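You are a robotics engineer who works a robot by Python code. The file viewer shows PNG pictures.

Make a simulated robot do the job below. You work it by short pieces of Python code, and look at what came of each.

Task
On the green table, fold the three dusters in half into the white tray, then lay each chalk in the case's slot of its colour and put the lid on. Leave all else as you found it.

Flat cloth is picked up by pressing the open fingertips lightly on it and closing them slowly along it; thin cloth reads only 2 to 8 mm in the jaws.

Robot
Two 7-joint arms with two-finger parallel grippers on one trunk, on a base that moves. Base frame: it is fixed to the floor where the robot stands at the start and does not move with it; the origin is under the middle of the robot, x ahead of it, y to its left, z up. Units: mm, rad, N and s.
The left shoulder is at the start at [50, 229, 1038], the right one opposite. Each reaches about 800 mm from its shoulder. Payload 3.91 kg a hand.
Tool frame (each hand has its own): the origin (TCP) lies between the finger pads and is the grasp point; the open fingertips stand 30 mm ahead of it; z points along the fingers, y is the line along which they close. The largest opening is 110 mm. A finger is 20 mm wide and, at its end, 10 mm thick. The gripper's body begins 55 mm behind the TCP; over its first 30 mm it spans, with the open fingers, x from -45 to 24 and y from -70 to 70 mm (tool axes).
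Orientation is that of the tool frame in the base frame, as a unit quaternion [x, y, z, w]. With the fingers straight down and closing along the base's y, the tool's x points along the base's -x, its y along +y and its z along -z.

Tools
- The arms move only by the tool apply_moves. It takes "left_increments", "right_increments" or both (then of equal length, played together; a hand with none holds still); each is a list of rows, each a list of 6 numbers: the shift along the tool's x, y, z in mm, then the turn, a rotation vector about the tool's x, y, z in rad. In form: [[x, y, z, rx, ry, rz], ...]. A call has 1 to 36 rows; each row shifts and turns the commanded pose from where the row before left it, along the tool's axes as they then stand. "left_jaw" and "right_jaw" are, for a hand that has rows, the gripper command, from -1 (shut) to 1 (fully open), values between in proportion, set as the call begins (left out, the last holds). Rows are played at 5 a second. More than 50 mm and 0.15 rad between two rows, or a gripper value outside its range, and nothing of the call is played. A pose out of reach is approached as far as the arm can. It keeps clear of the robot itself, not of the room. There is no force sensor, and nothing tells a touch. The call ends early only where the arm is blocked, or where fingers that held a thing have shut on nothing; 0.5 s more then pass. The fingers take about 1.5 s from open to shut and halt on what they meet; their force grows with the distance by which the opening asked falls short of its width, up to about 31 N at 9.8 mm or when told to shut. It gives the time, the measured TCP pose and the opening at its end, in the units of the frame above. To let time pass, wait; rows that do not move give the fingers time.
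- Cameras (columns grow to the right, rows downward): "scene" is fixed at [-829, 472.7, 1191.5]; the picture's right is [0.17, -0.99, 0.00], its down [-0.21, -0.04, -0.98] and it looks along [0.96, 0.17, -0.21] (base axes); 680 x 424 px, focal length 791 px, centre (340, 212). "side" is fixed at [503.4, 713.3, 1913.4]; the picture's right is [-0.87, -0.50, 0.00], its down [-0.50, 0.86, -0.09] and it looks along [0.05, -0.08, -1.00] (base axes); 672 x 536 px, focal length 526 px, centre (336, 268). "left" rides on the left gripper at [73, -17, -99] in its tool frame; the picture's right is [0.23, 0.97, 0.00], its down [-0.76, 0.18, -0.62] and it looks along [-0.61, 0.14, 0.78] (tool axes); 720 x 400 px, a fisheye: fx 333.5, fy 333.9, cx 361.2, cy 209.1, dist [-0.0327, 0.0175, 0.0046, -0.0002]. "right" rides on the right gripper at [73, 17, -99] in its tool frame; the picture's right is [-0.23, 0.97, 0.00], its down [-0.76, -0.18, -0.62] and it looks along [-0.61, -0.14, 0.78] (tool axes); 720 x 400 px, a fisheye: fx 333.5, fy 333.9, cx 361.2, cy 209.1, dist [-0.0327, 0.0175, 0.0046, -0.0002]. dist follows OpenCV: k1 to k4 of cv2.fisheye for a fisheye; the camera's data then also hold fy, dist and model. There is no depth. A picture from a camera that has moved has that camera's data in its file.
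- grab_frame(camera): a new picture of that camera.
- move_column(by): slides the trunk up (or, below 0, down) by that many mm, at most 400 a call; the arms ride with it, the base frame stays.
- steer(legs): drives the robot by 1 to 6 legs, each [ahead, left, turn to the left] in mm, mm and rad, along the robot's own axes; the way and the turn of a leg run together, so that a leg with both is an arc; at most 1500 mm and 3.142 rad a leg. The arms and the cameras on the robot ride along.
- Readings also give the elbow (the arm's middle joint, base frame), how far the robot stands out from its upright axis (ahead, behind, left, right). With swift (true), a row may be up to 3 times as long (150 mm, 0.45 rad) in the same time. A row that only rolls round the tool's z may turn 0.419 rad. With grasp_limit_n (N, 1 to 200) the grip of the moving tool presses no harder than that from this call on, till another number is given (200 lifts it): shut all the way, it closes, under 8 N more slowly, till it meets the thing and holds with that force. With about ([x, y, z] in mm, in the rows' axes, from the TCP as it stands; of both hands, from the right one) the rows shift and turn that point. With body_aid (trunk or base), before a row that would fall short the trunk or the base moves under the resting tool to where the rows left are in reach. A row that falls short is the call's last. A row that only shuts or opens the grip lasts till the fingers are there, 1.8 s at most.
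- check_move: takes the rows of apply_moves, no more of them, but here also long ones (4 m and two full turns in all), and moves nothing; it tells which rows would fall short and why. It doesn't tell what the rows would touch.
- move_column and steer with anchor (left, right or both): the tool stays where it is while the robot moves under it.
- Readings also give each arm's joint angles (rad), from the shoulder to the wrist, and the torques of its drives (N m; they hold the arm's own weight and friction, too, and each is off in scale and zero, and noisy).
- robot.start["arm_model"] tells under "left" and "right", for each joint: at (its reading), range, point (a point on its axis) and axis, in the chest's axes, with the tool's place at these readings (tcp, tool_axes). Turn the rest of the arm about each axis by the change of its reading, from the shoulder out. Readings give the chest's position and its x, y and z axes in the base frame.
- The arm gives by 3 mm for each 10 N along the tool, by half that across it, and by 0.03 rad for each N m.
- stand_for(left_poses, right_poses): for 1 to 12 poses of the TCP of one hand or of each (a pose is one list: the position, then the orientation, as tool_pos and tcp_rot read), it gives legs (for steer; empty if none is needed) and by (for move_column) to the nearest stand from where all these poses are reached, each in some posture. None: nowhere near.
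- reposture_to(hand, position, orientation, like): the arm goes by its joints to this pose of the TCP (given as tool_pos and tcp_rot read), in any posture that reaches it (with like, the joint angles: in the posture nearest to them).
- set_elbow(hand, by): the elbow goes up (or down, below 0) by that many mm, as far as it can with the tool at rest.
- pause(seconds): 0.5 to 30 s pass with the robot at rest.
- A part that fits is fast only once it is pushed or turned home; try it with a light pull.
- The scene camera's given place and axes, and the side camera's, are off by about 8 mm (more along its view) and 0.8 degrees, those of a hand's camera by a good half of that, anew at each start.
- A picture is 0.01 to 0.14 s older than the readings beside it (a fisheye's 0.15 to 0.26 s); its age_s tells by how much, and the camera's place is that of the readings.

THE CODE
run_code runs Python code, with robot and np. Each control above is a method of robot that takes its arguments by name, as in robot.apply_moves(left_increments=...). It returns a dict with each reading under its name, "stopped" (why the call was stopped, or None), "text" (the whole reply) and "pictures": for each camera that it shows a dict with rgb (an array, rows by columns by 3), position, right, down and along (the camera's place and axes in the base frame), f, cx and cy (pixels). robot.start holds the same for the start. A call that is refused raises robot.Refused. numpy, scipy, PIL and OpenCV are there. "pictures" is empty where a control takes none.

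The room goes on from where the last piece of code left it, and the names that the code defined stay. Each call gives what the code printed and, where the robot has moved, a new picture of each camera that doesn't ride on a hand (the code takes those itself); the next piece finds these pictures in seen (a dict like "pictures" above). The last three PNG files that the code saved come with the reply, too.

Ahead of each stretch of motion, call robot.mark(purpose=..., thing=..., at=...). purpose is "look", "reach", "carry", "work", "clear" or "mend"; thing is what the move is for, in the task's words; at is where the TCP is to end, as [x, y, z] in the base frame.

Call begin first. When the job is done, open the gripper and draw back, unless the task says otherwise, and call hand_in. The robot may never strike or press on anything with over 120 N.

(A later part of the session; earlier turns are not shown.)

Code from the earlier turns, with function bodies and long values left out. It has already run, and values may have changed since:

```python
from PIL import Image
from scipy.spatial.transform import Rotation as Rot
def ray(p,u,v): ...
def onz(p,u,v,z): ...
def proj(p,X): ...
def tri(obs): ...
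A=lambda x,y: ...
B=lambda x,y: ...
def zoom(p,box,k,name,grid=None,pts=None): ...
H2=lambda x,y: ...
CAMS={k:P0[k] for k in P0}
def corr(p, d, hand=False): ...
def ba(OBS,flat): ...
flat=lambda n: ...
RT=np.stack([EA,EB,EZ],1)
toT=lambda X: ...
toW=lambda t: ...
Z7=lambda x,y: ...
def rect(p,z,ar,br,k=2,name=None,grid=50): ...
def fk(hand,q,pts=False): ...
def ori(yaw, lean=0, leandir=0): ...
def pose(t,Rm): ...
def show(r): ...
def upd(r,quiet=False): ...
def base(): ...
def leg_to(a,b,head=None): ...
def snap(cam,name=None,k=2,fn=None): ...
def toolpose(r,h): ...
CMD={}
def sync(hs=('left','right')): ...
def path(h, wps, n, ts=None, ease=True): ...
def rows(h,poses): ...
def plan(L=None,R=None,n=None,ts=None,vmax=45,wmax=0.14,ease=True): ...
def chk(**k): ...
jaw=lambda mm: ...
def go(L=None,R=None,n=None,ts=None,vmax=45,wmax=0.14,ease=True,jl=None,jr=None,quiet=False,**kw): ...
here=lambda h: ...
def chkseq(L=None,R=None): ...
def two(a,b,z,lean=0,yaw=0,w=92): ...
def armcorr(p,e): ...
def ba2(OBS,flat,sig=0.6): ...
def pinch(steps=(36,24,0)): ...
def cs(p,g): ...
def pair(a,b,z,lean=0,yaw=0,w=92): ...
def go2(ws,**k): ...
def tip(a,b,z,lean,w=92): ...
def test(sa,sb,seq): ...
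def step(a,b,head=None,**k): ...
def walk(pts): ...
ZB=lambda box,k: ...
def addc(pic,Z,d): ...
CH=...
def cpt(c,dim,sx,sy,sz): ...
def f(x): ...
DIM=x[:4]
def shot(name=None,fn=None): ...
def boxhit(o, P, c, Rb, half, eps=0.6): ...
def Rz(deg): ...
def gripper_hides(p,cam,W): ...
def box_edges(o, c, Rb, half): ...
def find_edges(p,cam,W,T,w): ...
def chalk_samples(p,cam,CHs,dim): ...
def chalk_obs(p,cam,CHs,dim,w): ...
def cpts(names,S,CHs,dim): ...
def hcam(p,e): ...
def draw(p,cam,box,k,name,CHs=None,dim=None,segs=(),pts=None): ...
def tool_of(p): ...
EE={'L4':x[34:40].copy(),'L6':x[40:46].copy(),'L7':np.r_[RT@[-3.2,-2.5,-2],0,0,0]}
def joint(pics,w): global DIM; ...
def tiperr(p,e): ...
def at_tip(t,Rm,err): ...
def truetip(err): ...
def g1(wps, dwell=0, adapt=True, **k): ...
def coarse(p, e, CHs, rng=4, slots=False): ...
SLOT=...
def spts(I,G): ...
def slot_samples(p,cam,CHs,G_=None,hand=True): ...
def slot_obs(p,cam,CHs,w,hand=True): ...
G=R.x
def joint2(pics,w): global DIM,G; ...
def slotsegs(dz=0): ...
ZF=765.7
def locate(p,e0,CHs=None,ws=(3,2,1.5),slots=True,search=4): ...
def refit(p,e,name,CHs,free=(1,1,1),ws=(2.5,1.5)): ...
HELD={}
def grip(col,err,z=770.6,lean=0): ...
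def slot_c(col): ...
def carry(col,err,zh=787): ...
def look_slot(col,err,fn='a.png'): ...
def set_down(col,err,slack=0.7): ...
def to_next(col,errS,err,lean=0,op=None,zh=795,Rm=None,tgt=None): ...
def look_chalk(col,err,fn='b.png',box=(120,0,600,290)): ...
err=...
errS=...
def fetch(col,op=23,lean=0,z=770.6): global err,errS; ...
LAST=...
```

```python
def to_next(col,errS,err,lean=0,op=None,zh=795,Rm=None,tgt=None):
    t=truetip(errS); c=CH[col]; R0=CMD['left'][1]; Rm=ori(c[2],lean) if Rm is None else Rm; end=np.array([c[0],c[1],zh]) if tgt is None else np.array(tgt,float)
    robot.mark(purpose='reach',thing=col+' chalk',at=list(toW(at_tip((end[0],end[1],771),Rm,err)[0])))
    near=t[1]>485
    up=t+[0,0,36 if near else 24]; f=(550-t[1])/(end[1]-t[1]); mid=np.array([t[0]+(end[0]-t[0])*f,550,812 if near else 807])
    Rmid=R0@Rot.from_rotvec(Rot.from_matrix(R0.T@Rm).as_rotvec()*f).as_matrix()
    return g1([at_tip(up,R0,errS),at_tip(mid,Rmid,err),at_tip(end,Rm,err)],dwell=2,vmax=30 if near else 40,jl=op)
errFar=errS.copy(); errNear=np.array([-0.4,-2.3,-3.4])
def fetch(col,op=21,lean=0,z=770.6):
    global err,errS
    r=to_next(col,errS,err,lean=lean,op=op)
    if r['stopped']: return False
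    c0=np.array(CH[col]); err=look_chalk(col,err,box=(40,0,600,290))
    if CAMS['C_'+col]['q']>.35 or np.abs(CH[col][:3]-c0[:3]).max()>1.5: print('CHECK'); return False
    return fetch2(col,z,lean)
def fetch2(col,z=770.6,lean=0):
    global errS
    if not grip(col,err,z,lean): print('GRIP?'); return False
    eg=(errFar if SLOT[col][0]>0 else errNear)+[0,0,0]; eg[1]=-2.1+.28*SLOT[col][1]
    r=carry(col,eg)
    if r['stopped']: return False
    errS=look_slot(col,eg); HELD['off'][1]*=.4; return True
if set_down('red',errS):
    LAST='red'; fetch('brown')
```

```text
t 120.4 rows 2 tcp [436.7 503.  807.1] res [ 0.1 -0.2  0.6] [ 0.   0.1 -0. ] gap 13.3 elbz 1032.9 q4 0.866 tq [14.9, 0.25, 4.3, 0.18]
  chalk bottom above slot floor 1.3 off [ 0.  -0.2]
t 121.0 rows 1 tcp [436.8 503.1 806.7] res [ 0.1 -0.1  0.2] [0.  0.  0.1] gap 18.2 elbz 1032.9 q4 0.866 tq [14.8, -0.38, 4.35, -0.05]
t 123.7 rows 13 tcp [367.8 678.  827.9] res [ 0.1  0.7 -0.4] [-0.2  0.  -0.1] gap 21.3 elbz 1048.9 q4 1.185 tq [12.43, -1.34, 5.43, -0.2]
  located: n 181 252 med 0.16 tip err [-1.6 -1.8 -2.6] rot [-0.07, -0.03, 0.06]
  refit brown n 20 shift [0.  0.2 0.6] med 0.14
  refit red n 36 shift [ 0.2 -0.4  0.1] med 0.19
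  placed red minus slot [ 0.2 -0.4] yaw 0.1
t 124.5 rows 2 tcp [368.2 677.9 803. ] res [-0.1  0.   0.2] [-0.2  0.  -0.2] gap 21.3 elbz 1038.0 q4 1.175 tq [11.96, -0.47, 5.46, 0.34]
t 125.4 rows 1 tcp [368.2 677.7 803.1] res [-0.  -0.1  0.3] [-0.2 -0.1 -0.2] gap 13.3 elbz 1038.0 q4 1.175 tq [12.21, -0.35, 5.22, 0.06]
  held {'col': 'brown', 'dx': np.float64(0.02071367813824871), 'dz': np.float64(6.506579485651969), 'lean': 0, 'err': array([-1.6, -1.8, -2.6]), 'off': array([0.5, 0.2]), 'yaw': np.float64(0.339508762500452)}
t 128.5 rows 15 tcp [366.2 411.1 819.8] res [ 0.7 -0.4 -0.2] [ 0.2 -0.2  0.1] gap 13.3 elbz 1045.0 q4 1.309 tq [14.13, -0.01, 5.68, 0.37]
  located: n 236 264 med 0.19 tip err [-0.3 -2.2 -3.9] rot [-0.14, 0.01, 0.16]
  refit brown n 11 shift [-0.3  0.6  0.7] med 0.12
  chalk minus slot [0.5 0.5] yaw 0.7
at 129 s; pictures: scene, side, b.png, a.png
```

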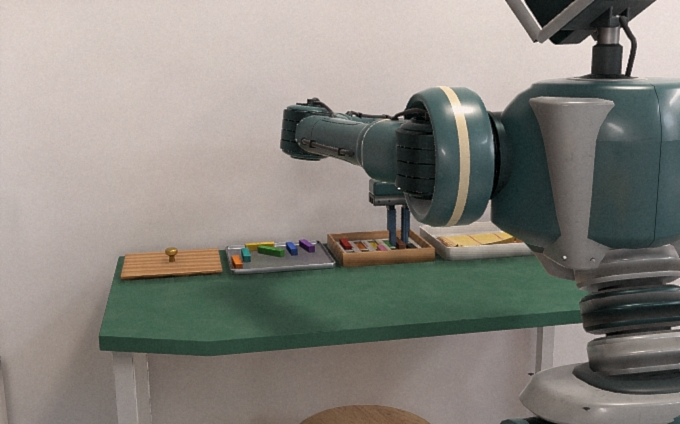

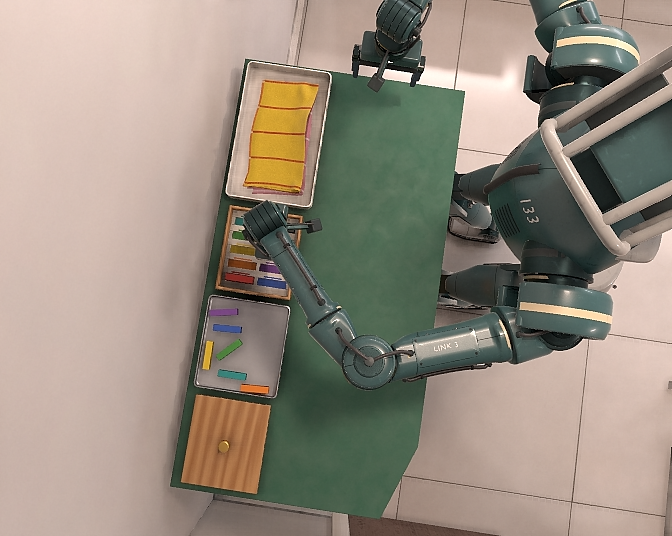

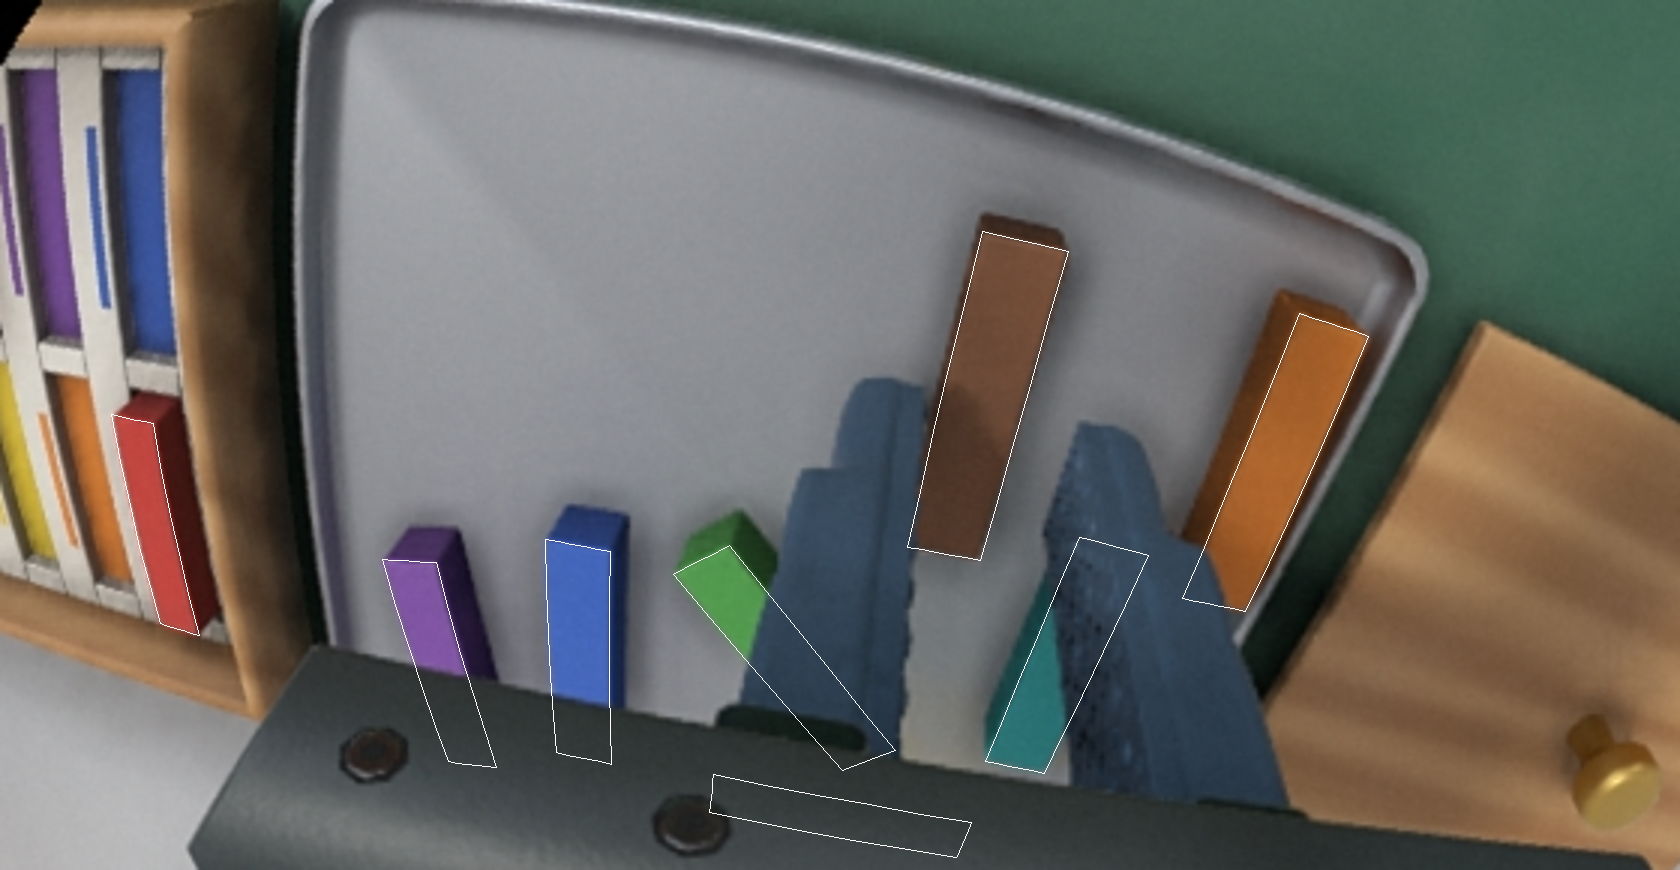

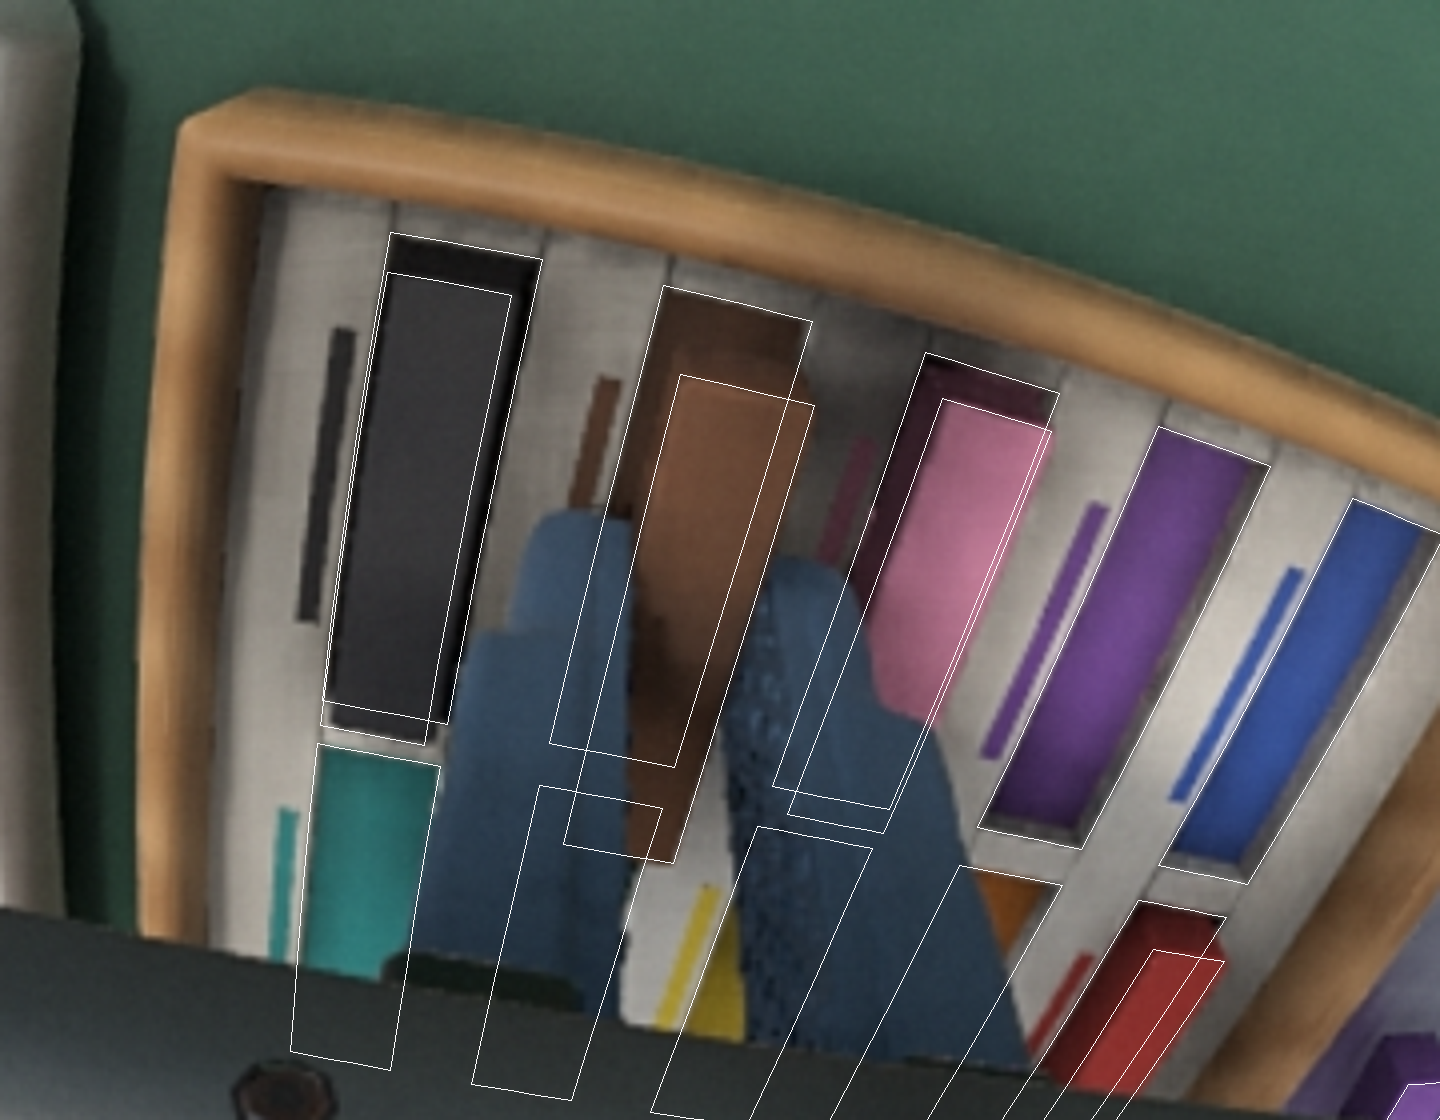

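```python
if set_down('brown',errS,.5):
    LAST='brown'; err=np.array([-2.2,-1.6,-3.3]); fetch('teal')
```

```text
t 129.4 rows 2 tcp [365.9 411.1 805.9] res [ 0.3  0.  -0.3] [ 0.  -0.1 -0.1] gap 13.3 elbz 1041.9 q4 1.307 tq [13.61, -0.65, 5.9, 0.27]
  chalk bottom above slot floor 0.2 off [0.3 0. ]
t 129.9 rows 1 tcp [365.8 410.9 805.9] res [ 0.1 -0.1 -0.3] [ 0.  -0.1 -0.1] gap 18.2 elbz 1041.9 q4 1.309 tq [13.67, -0.41, 5.68, 0.06]
t 133.0 rows 15 tcp [417.3 708.6 828.8] res [-0.4  0.   0.9] [ 0.1 -0.4  0.1] gap 21.3 elbz 1038.9 q4 0.731 tq [13.27, -0.08, 3.54, 0.13]
  located: n 220 236 med 0.18 tip err [-3.1 -1.5 -4.7] rot [-0.06, 0.1, 0.04]
  refit teal n 20 shift [-0.1  0.1  0.1] med 0.17
  too few edges of brown
  placed brown minus slot [0. 0.] yaw 0.0
t 133.8 rows 2 tcp [417.8 708.7 804.5] res [-0.6  0.2 -0.4] [ 0.1 -0.2  0.1] gap 21.3 elbz 1027.1 q4 0.707 tq [13.96, 0.46, 3.94, 0.09]
t 134.7 rows 1 tcp [418.4 708.7 804.6] res [-0.1  0.2 -0.3] [ 0.1 -0.2  0.1] gap 13.3 elbz 1027.0 q4 0.702 tq [13.65, 0.4, 3.46, -0.19]
  held {'col': 'teal', 'dx': np.float64(-0.018260332534243445), 'dz': np.float64(5.921559994032236), 'lean': 0, 'err': array([-3.1, -1.5, -4.7]), 'off': array([-0.3,  0.3]), 'yaw': np.float64(0.7752618328828572)}
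t 138.3 rows 17 tcp [437.2 381.1 819.8] res [-0.2  0.  -0.6] [ 0.  0. -0.] gap 13.3 elbz 1036.0 q4 0.731 tq [15.53, 0.22, 3.8, -0.27]
  located: n 269 320 med 0.23 tip err [-1.4 -0.8 -4.5] rot [-0.04, 0.1, 0.25]
  refit teal n 13 shift [0.6 0.1 0.6] med 0.17
  chalk minus slot [0.6 1.9] yaw 0.6
at 138 s; pictures: scene, side, b.png, a.png
```

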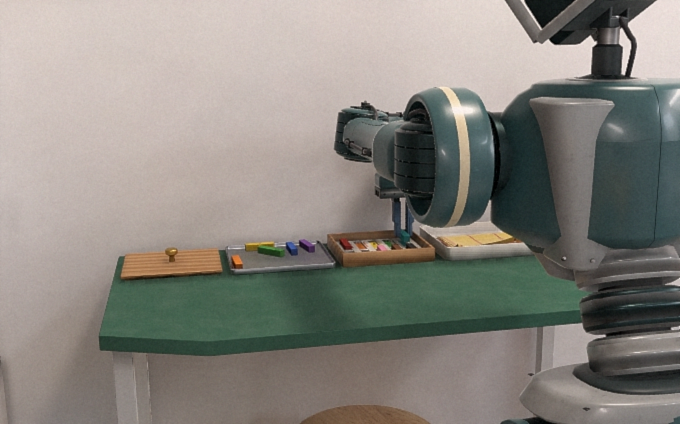

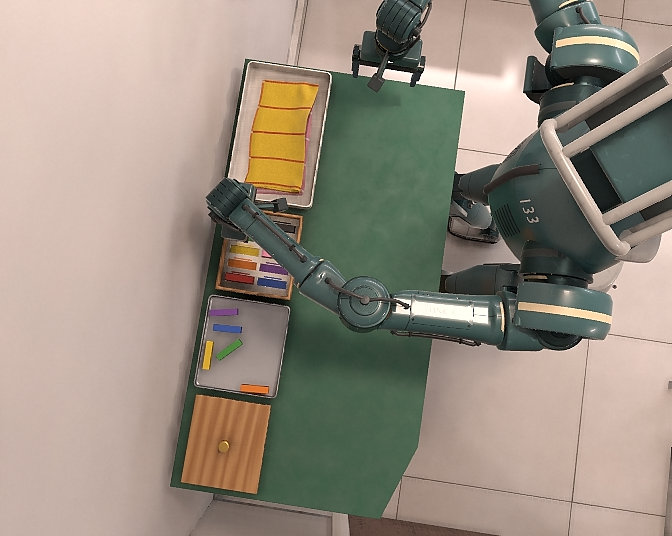

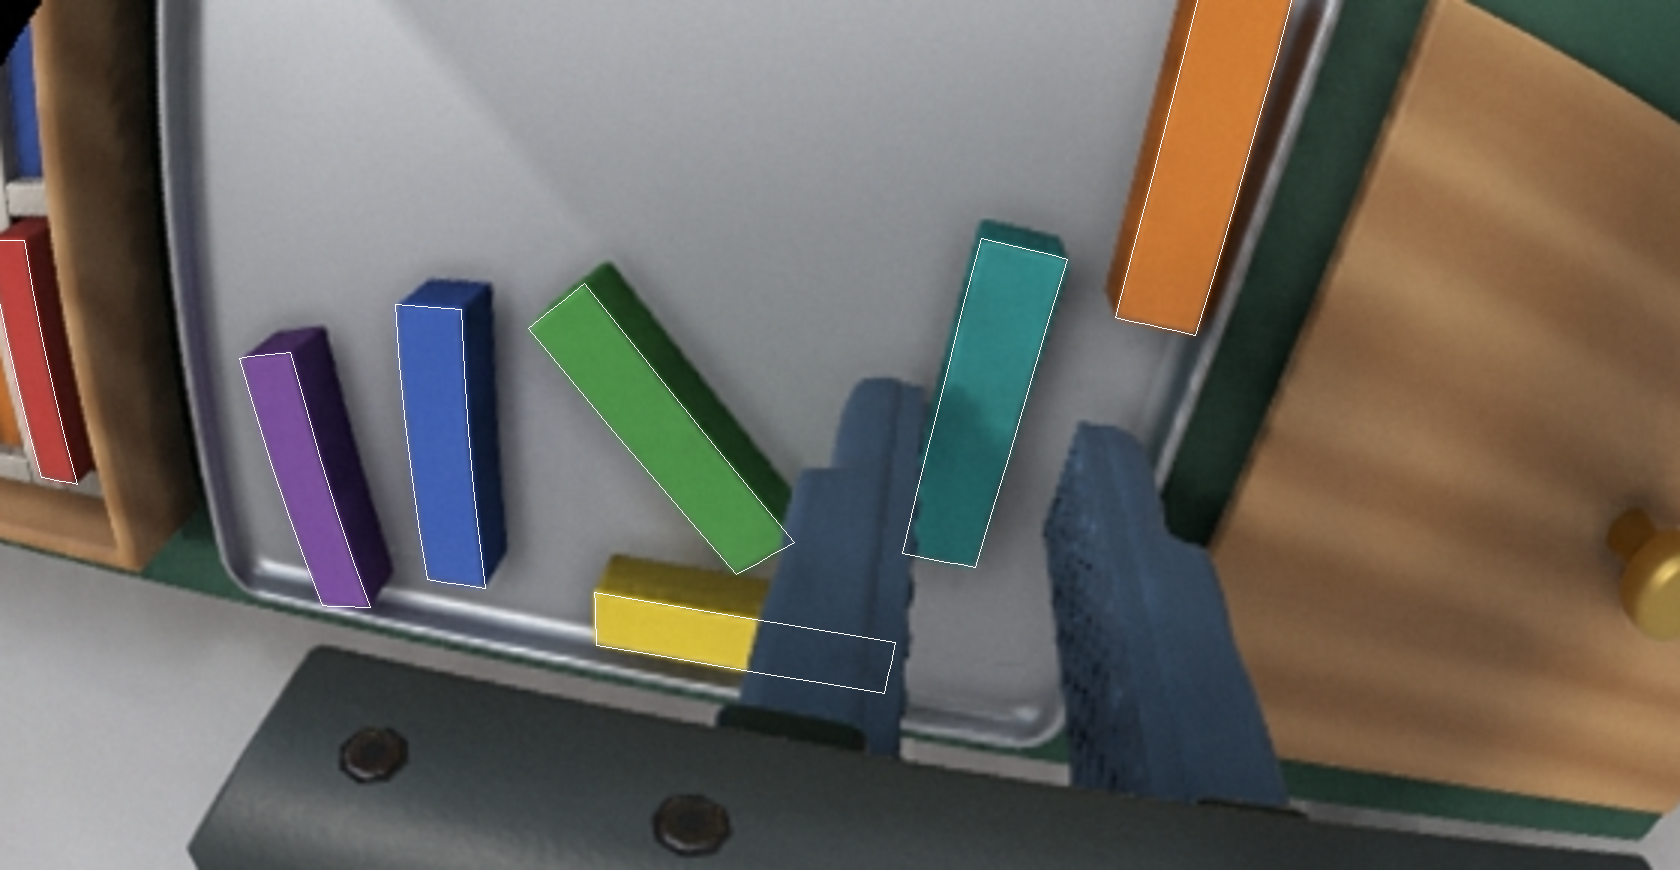

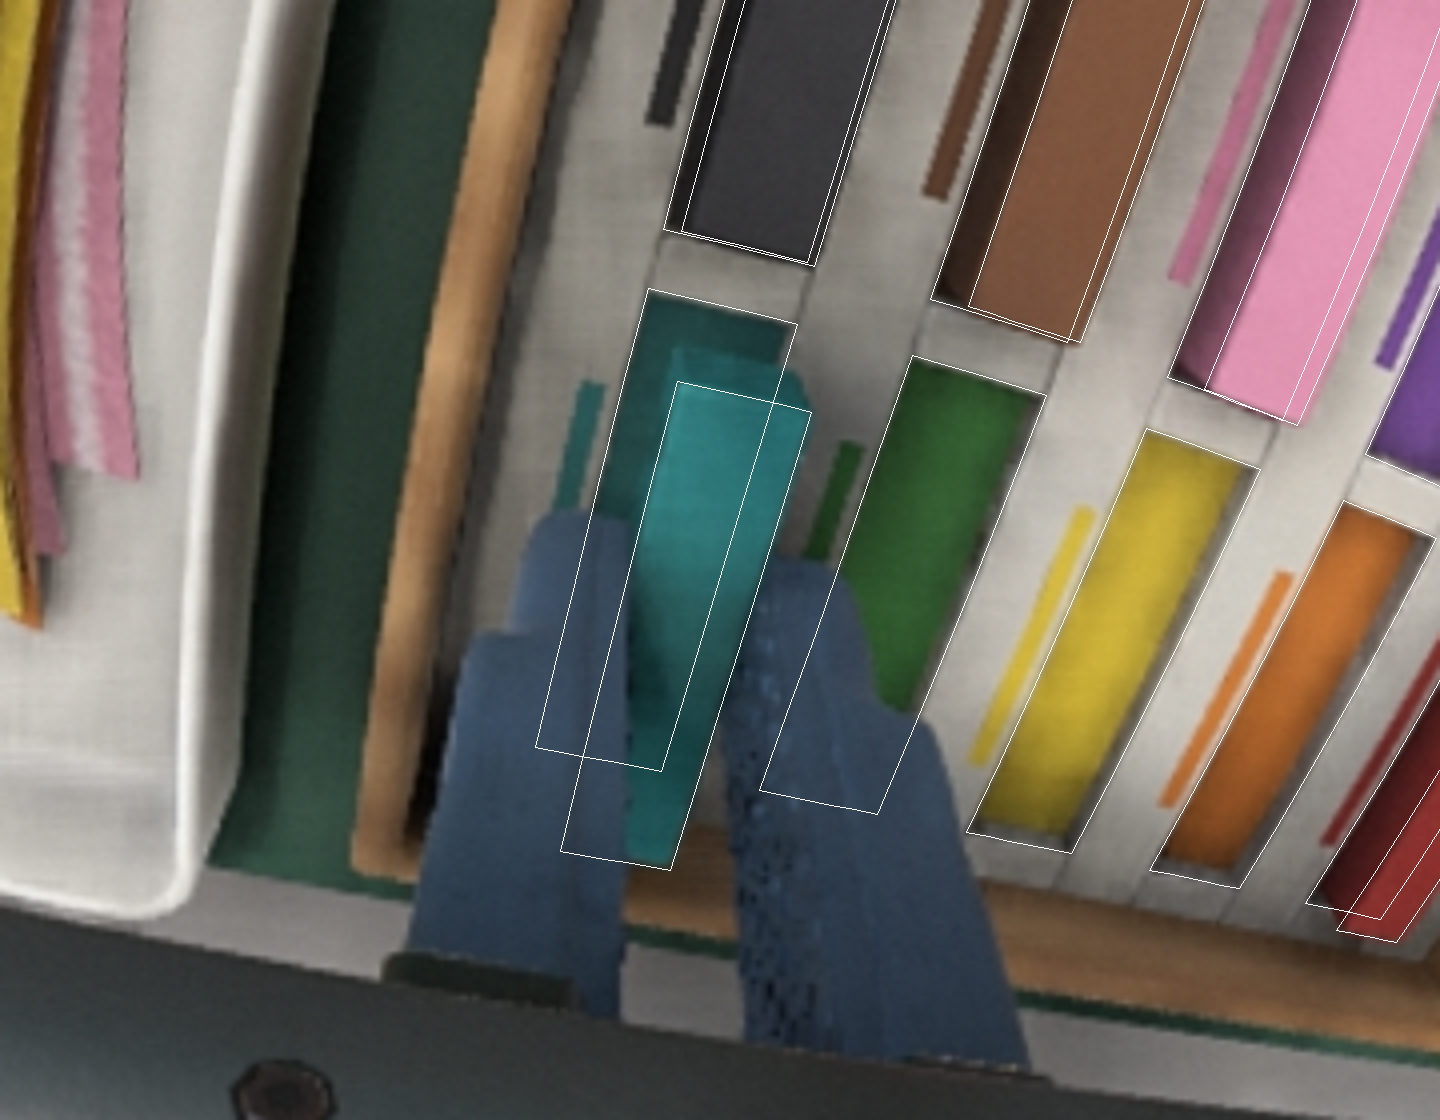

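```python
HELD['off']=np.array([0.2,0.1])
if set_down('teal',errS,.7):
    LAST='teal'; err=np.array([-2.2,-1.6,-3.3]); to_next('orange',errS,err); err=look_chalk('orange',err,box=(120,0,600,290))
    p=CAMS['C_orange']; pe=locate(p,np.r_[RT@err,0,0,0],search=0)
    ims=[rect(hcam(q,e_),770,(325,400),(715,770),8,None,10) for q,e_ in((CAMS['L9'],EE['L9']),(CAMS['L10'],EE['L10']),(p,pe))]
    Image.fromarray(np.hstack(ims)).save('c.png')
```

```text
t 138.9 rows 2 tcp [437.3 379.6 807. ] res [0.3 0.4 0.5] [ 0.   0.  -0.1] gap 13.3 elbz 1029.0 q4 0.717 tq [14.16, -0.87, 3.29, -0.31]
  chalk bottom above slot floor 1.2 off [0.3 0.4]
t 139.7 rows 1 tcp [437.2 379.1 806.8] res [0.3 0.  0.3] [ 0.1 -0.1 -0.1] gap 18.2 elbz 1029.0 q4 0.719 tq [15.1, -0.07, 3.83, 0.03]
t 143.2 rows 17 tcp [365.3 730.4 828.1] res [-0.1  0.4  0.2] [-0.  -0.2 -0.1] gap 18.2 elbz 1044.0 q4 1.075 tq [12.36, -1.04, 5.01, 0.19]
  located: n 162 171 med 0.17 tip err [-2.3 -0.9 -4. ] rot [-0.05, 0.05, 0.04]
  refit orange n 19 shift [-0.   0.1  0.4] med 0.11
  too few edges of teal
  placed teal minus slot [0. 0.] yaw 0.0
  located: n 162 171 med 0.16 tip err [-2.3 -0.9 -3.9] rot [-0.04, 0.05, 0.05]
at 143 s; pictures: scene, side, b.png, c.png
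```

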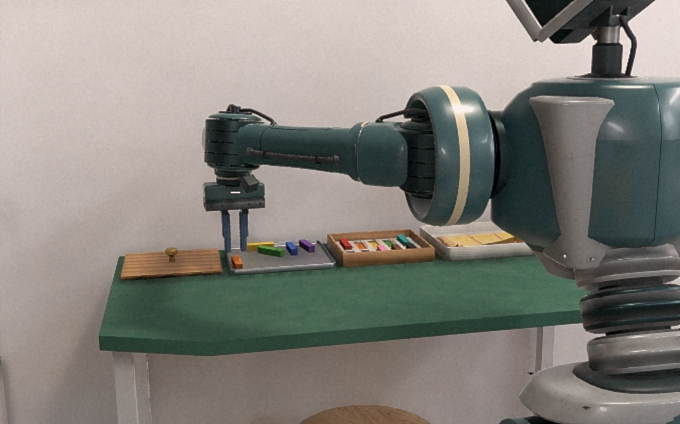

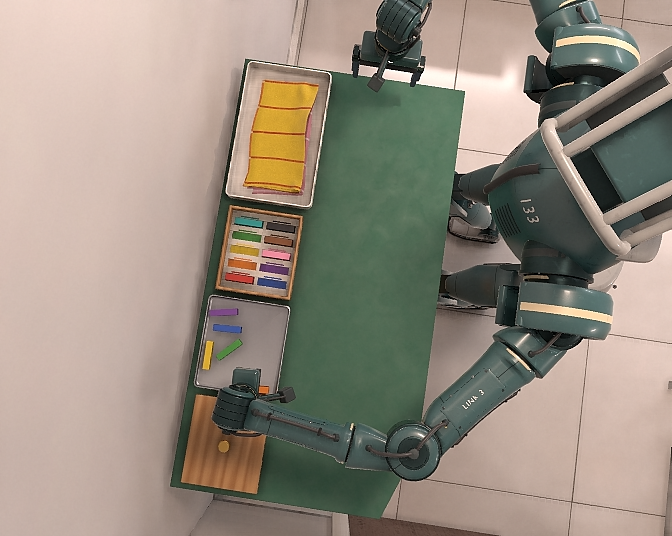

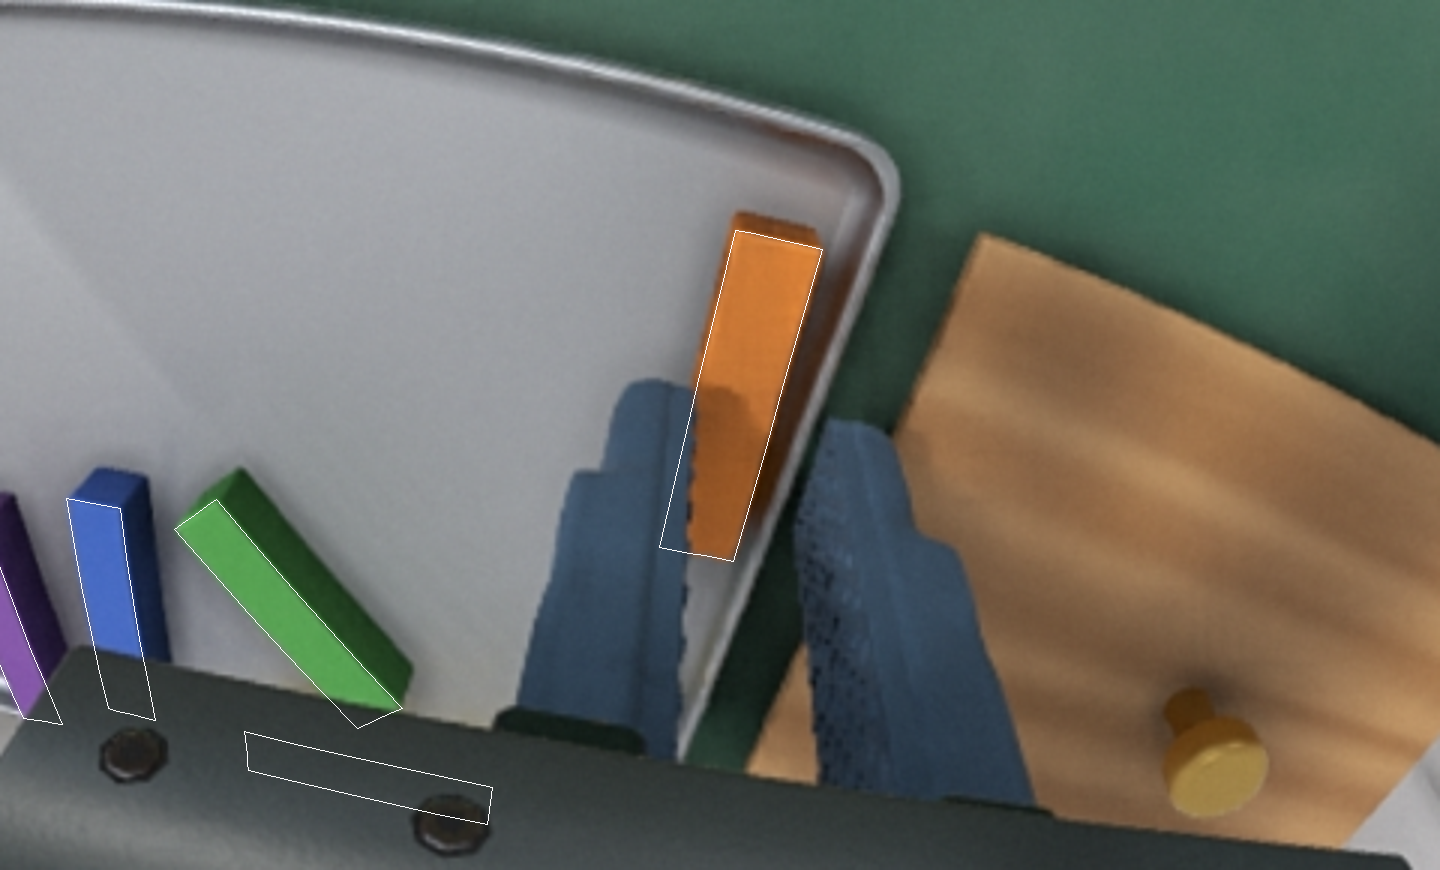

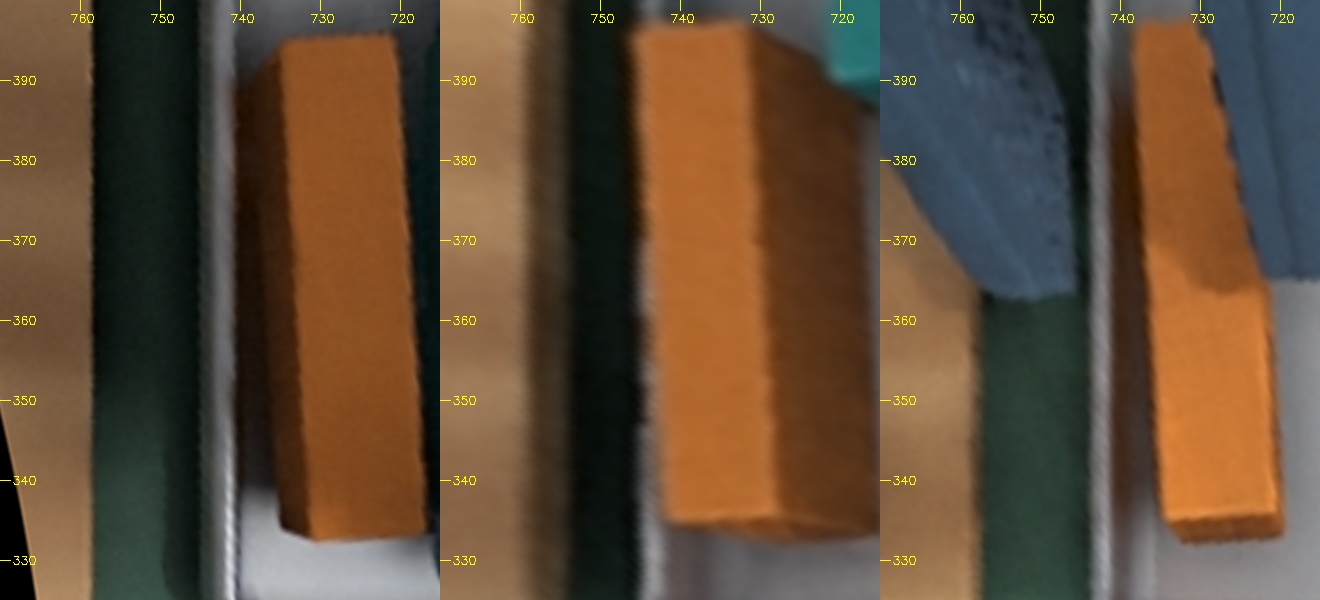

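```python
errFar=np.array([-1.6,-1.4,-4.1])
fetch2('orange',z=772.6)
```

```text
t 144.0 rows 2 tcp [365.7 729.  806.5] res [ 0.2 -0.4  0.3] [0.2 0.3 0.1] gap 18.2 elbz 1035.2 q4 1.058 tq [11.91, -0.6, 5.14, -0.12]
t 144.7 rows 1 tcp [365.8 729.1 806.5] res [ 0.4 -0.3  0.3] [0.2 0.3 0.1] gap 13.5 elbz 1035.2 q4 1.058 tq [12.01, -0.52, 4.84, -0.12]
  held {'col': 'orange', 'dx': np.float64(-0.17970202459347798), 'dz': np.float64(8.551658780713524), 'lean': 0, 'err': array([-2.3, -0.9, -4. ]), 'off': array([0.2, 0.1]), 'yaw': np.float64(0.7079836136811863)}
t 147.8 rows 15 tcp [437.8 472.4 820.4] res [ 0.5 -0.4 -0.3] [-0.  -0.1 -0. ] gap 13.5 elbz 1039.0 q4 0.859 tq [15.46, 0.24, 4.33, 0.09]
  located: n 275 302 med 0.21 tip err [-2.1 -1.4 -4. ] rot [-0.07, 0.1, 0.15]
  refit orange n 14 shift [-0.2  0.4  0.2] med 0.16
  chalk minus slot [-0.1  0.4] yaw 0.2
at 148 s; pictures: scene, side, a.png
```

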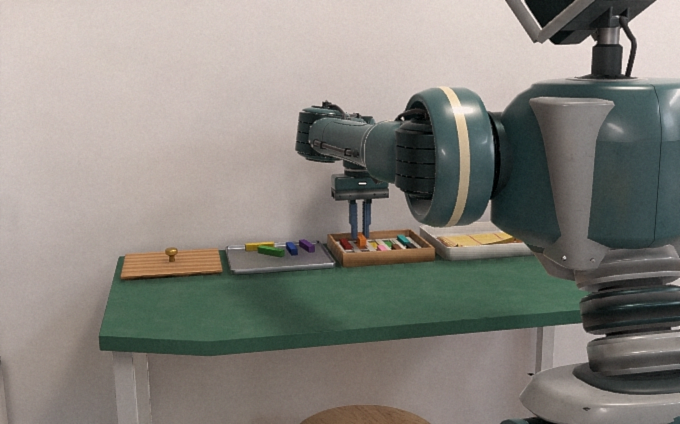

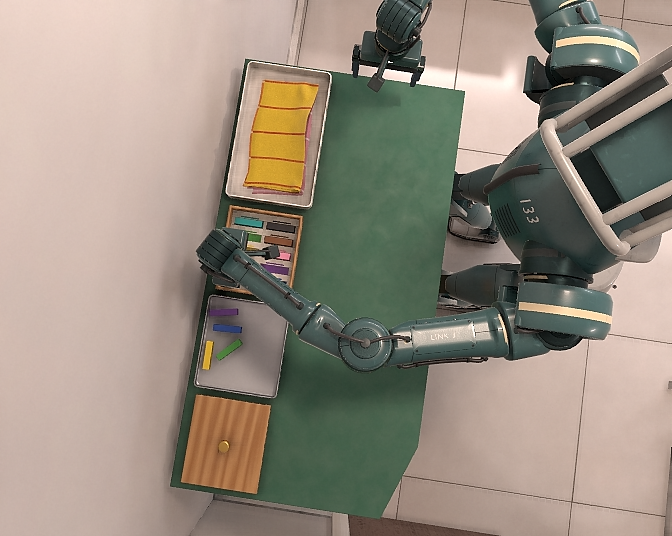

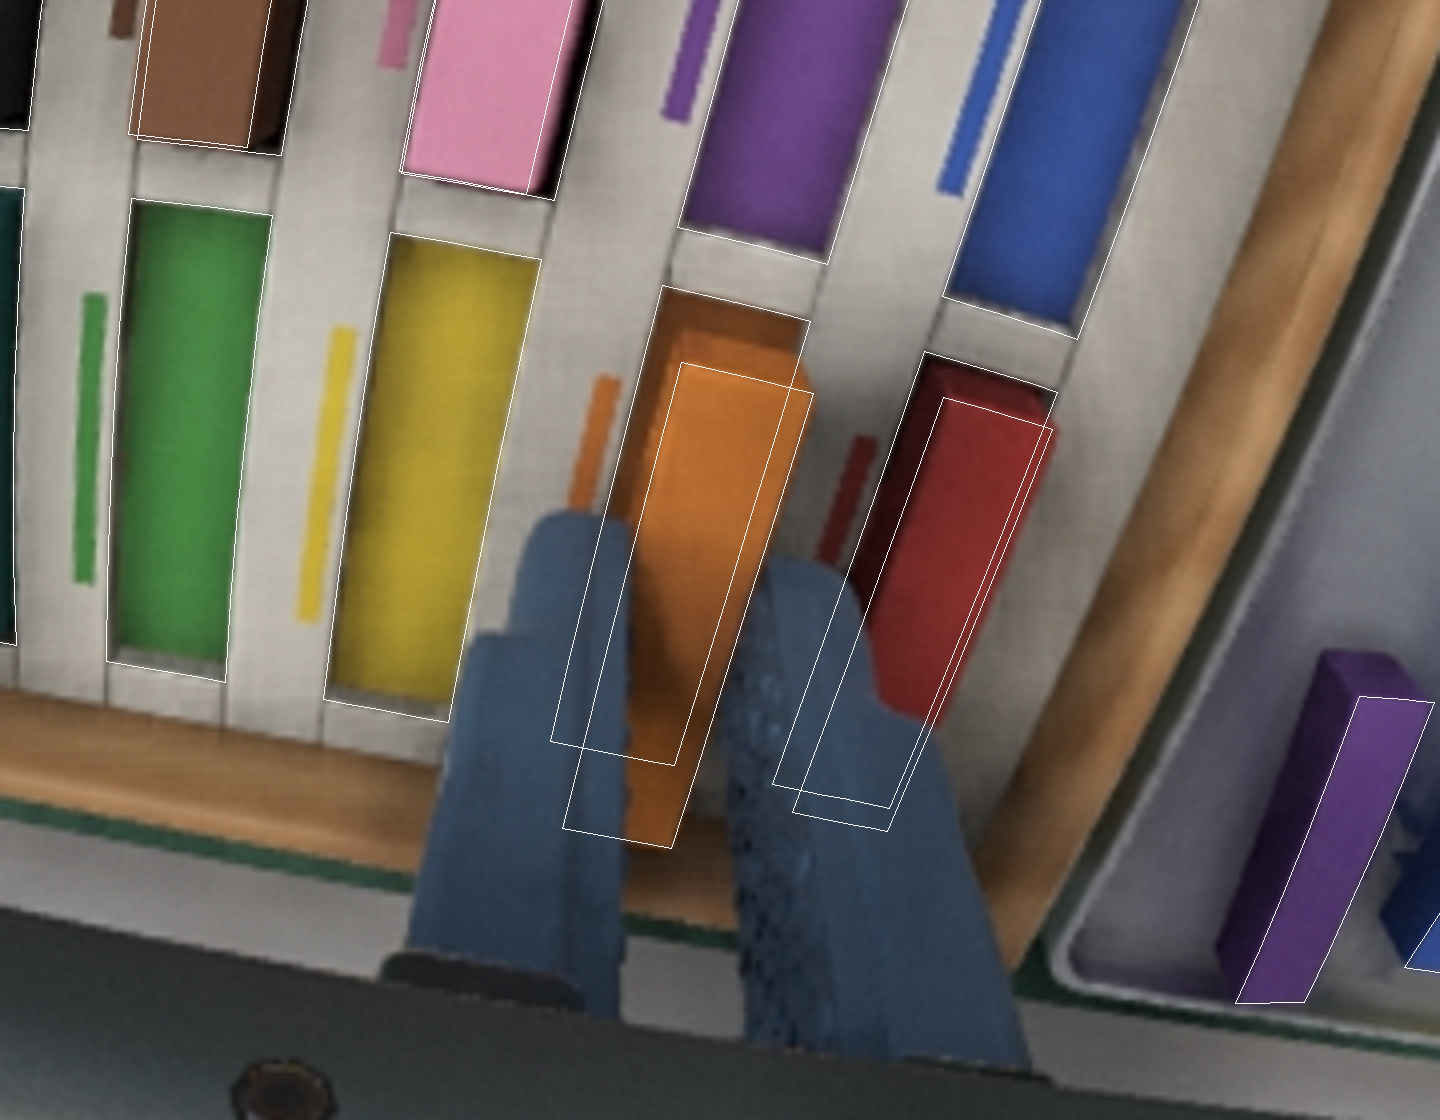

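```python
if set_down('orange',errS,.5):
    LAST='orange'; err=np.array([-2.5,-1.4,-4.3]); errNear=np.array([-0.5,-2,-3.5]); fetch('blue')
    chkseq(L=[at_tip((455.7,579,810),ori(11.4),err),at_tip((455.7,579,770),ori(11.4),err)])
```

```text
t 148.5 rows 2 tcp [437.7 472.8 808.9] res [-0.2  0.6  0.5] [0.  0.  0.1] gap 13.5 elbz 1032.8 q4 0.85 tq [15.1, -0.6, 4.12, 0.0]
  chalk bottom above slot floor 1.0 off [-0.2  0.6]
t 149.3 rows 1 tcp [437.6 472.6 807.8] res [-0.3  0.3 -0.6] [-0.  -0.1  0.1] gap 18.5 elbz 1032.8 q4 0.85 tq [14.94, 0.12, 4.02, 0.06]
t 151.2 rows 9 tcp [444.3 614.1 829. ] res [-0.7  0.3  0.1] [ 0.2 -0.  -0.3] gap 21.3 elbz 1039.1 q4 0.707 tq [15.01, 0.01, 3.52, 0.12]
  located: n 170 194 med 0.25 tip err [-2.1 -1.7 -4.3] rot [-0.07, 0.36, 0.07]
  refit blue n 20 shift [-0.1  0.   0.5] med 0.15
  refit orange n 31 shift [0.2 0.  0.1] med 0.14
  placed orange minus slot [0.2 0. ] yaw 0.1
t 152.1 rows 2 tcp [444.6 614.3 804.5] res [0.  0.2 0. ] [ 0.1 -0.  -0.1] gap 21.3 elbz 1027.0 q4 0.688 tq [14.91, -0.72, 3.7, -0.35]
t 153.0 rows 1 tcp [444.6 614.4 804.5] res [0.1 0.3 0. ] [ 0.1 -0.   0.2] gap 13.3 elbz 1027.1 q4 0.686 tq [14.8, 0.11, 3.46, -0.16]
  held {'col': 'blue', 'dx': np.float64(-0.08392745215543136), 'dz': np.float64(6.245986079038062), 'lean': 0, 'err': array([-2.1, -1.7, -4.3]), 'off': array([-0.3,  0.1]), 'yaw': np.float64(0.31564728862757235)}
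t 155.3 rows 10 tcp [365.9 502.5 820.5] res [ 0.4 -0.7  0.4] [-0.2  0.4  0.2] gap 13.3 elbz 1050.0 q4 1.358 tq [12.87, -0.02, 5.82, -0.14]
  located: n 178 212 med 0.28 tip err [-0.1 -2.3 -2.8] rot [0.05, 0.22, 0.07]
  refit blue n 11 shift [0.9 0.8 0.5] med 0.1
  chalk minus slot [ 1.6 -0.8] yaw 0.5
every row is in reach
at 155 s; pictures: scene, side, b.png, a.png
```

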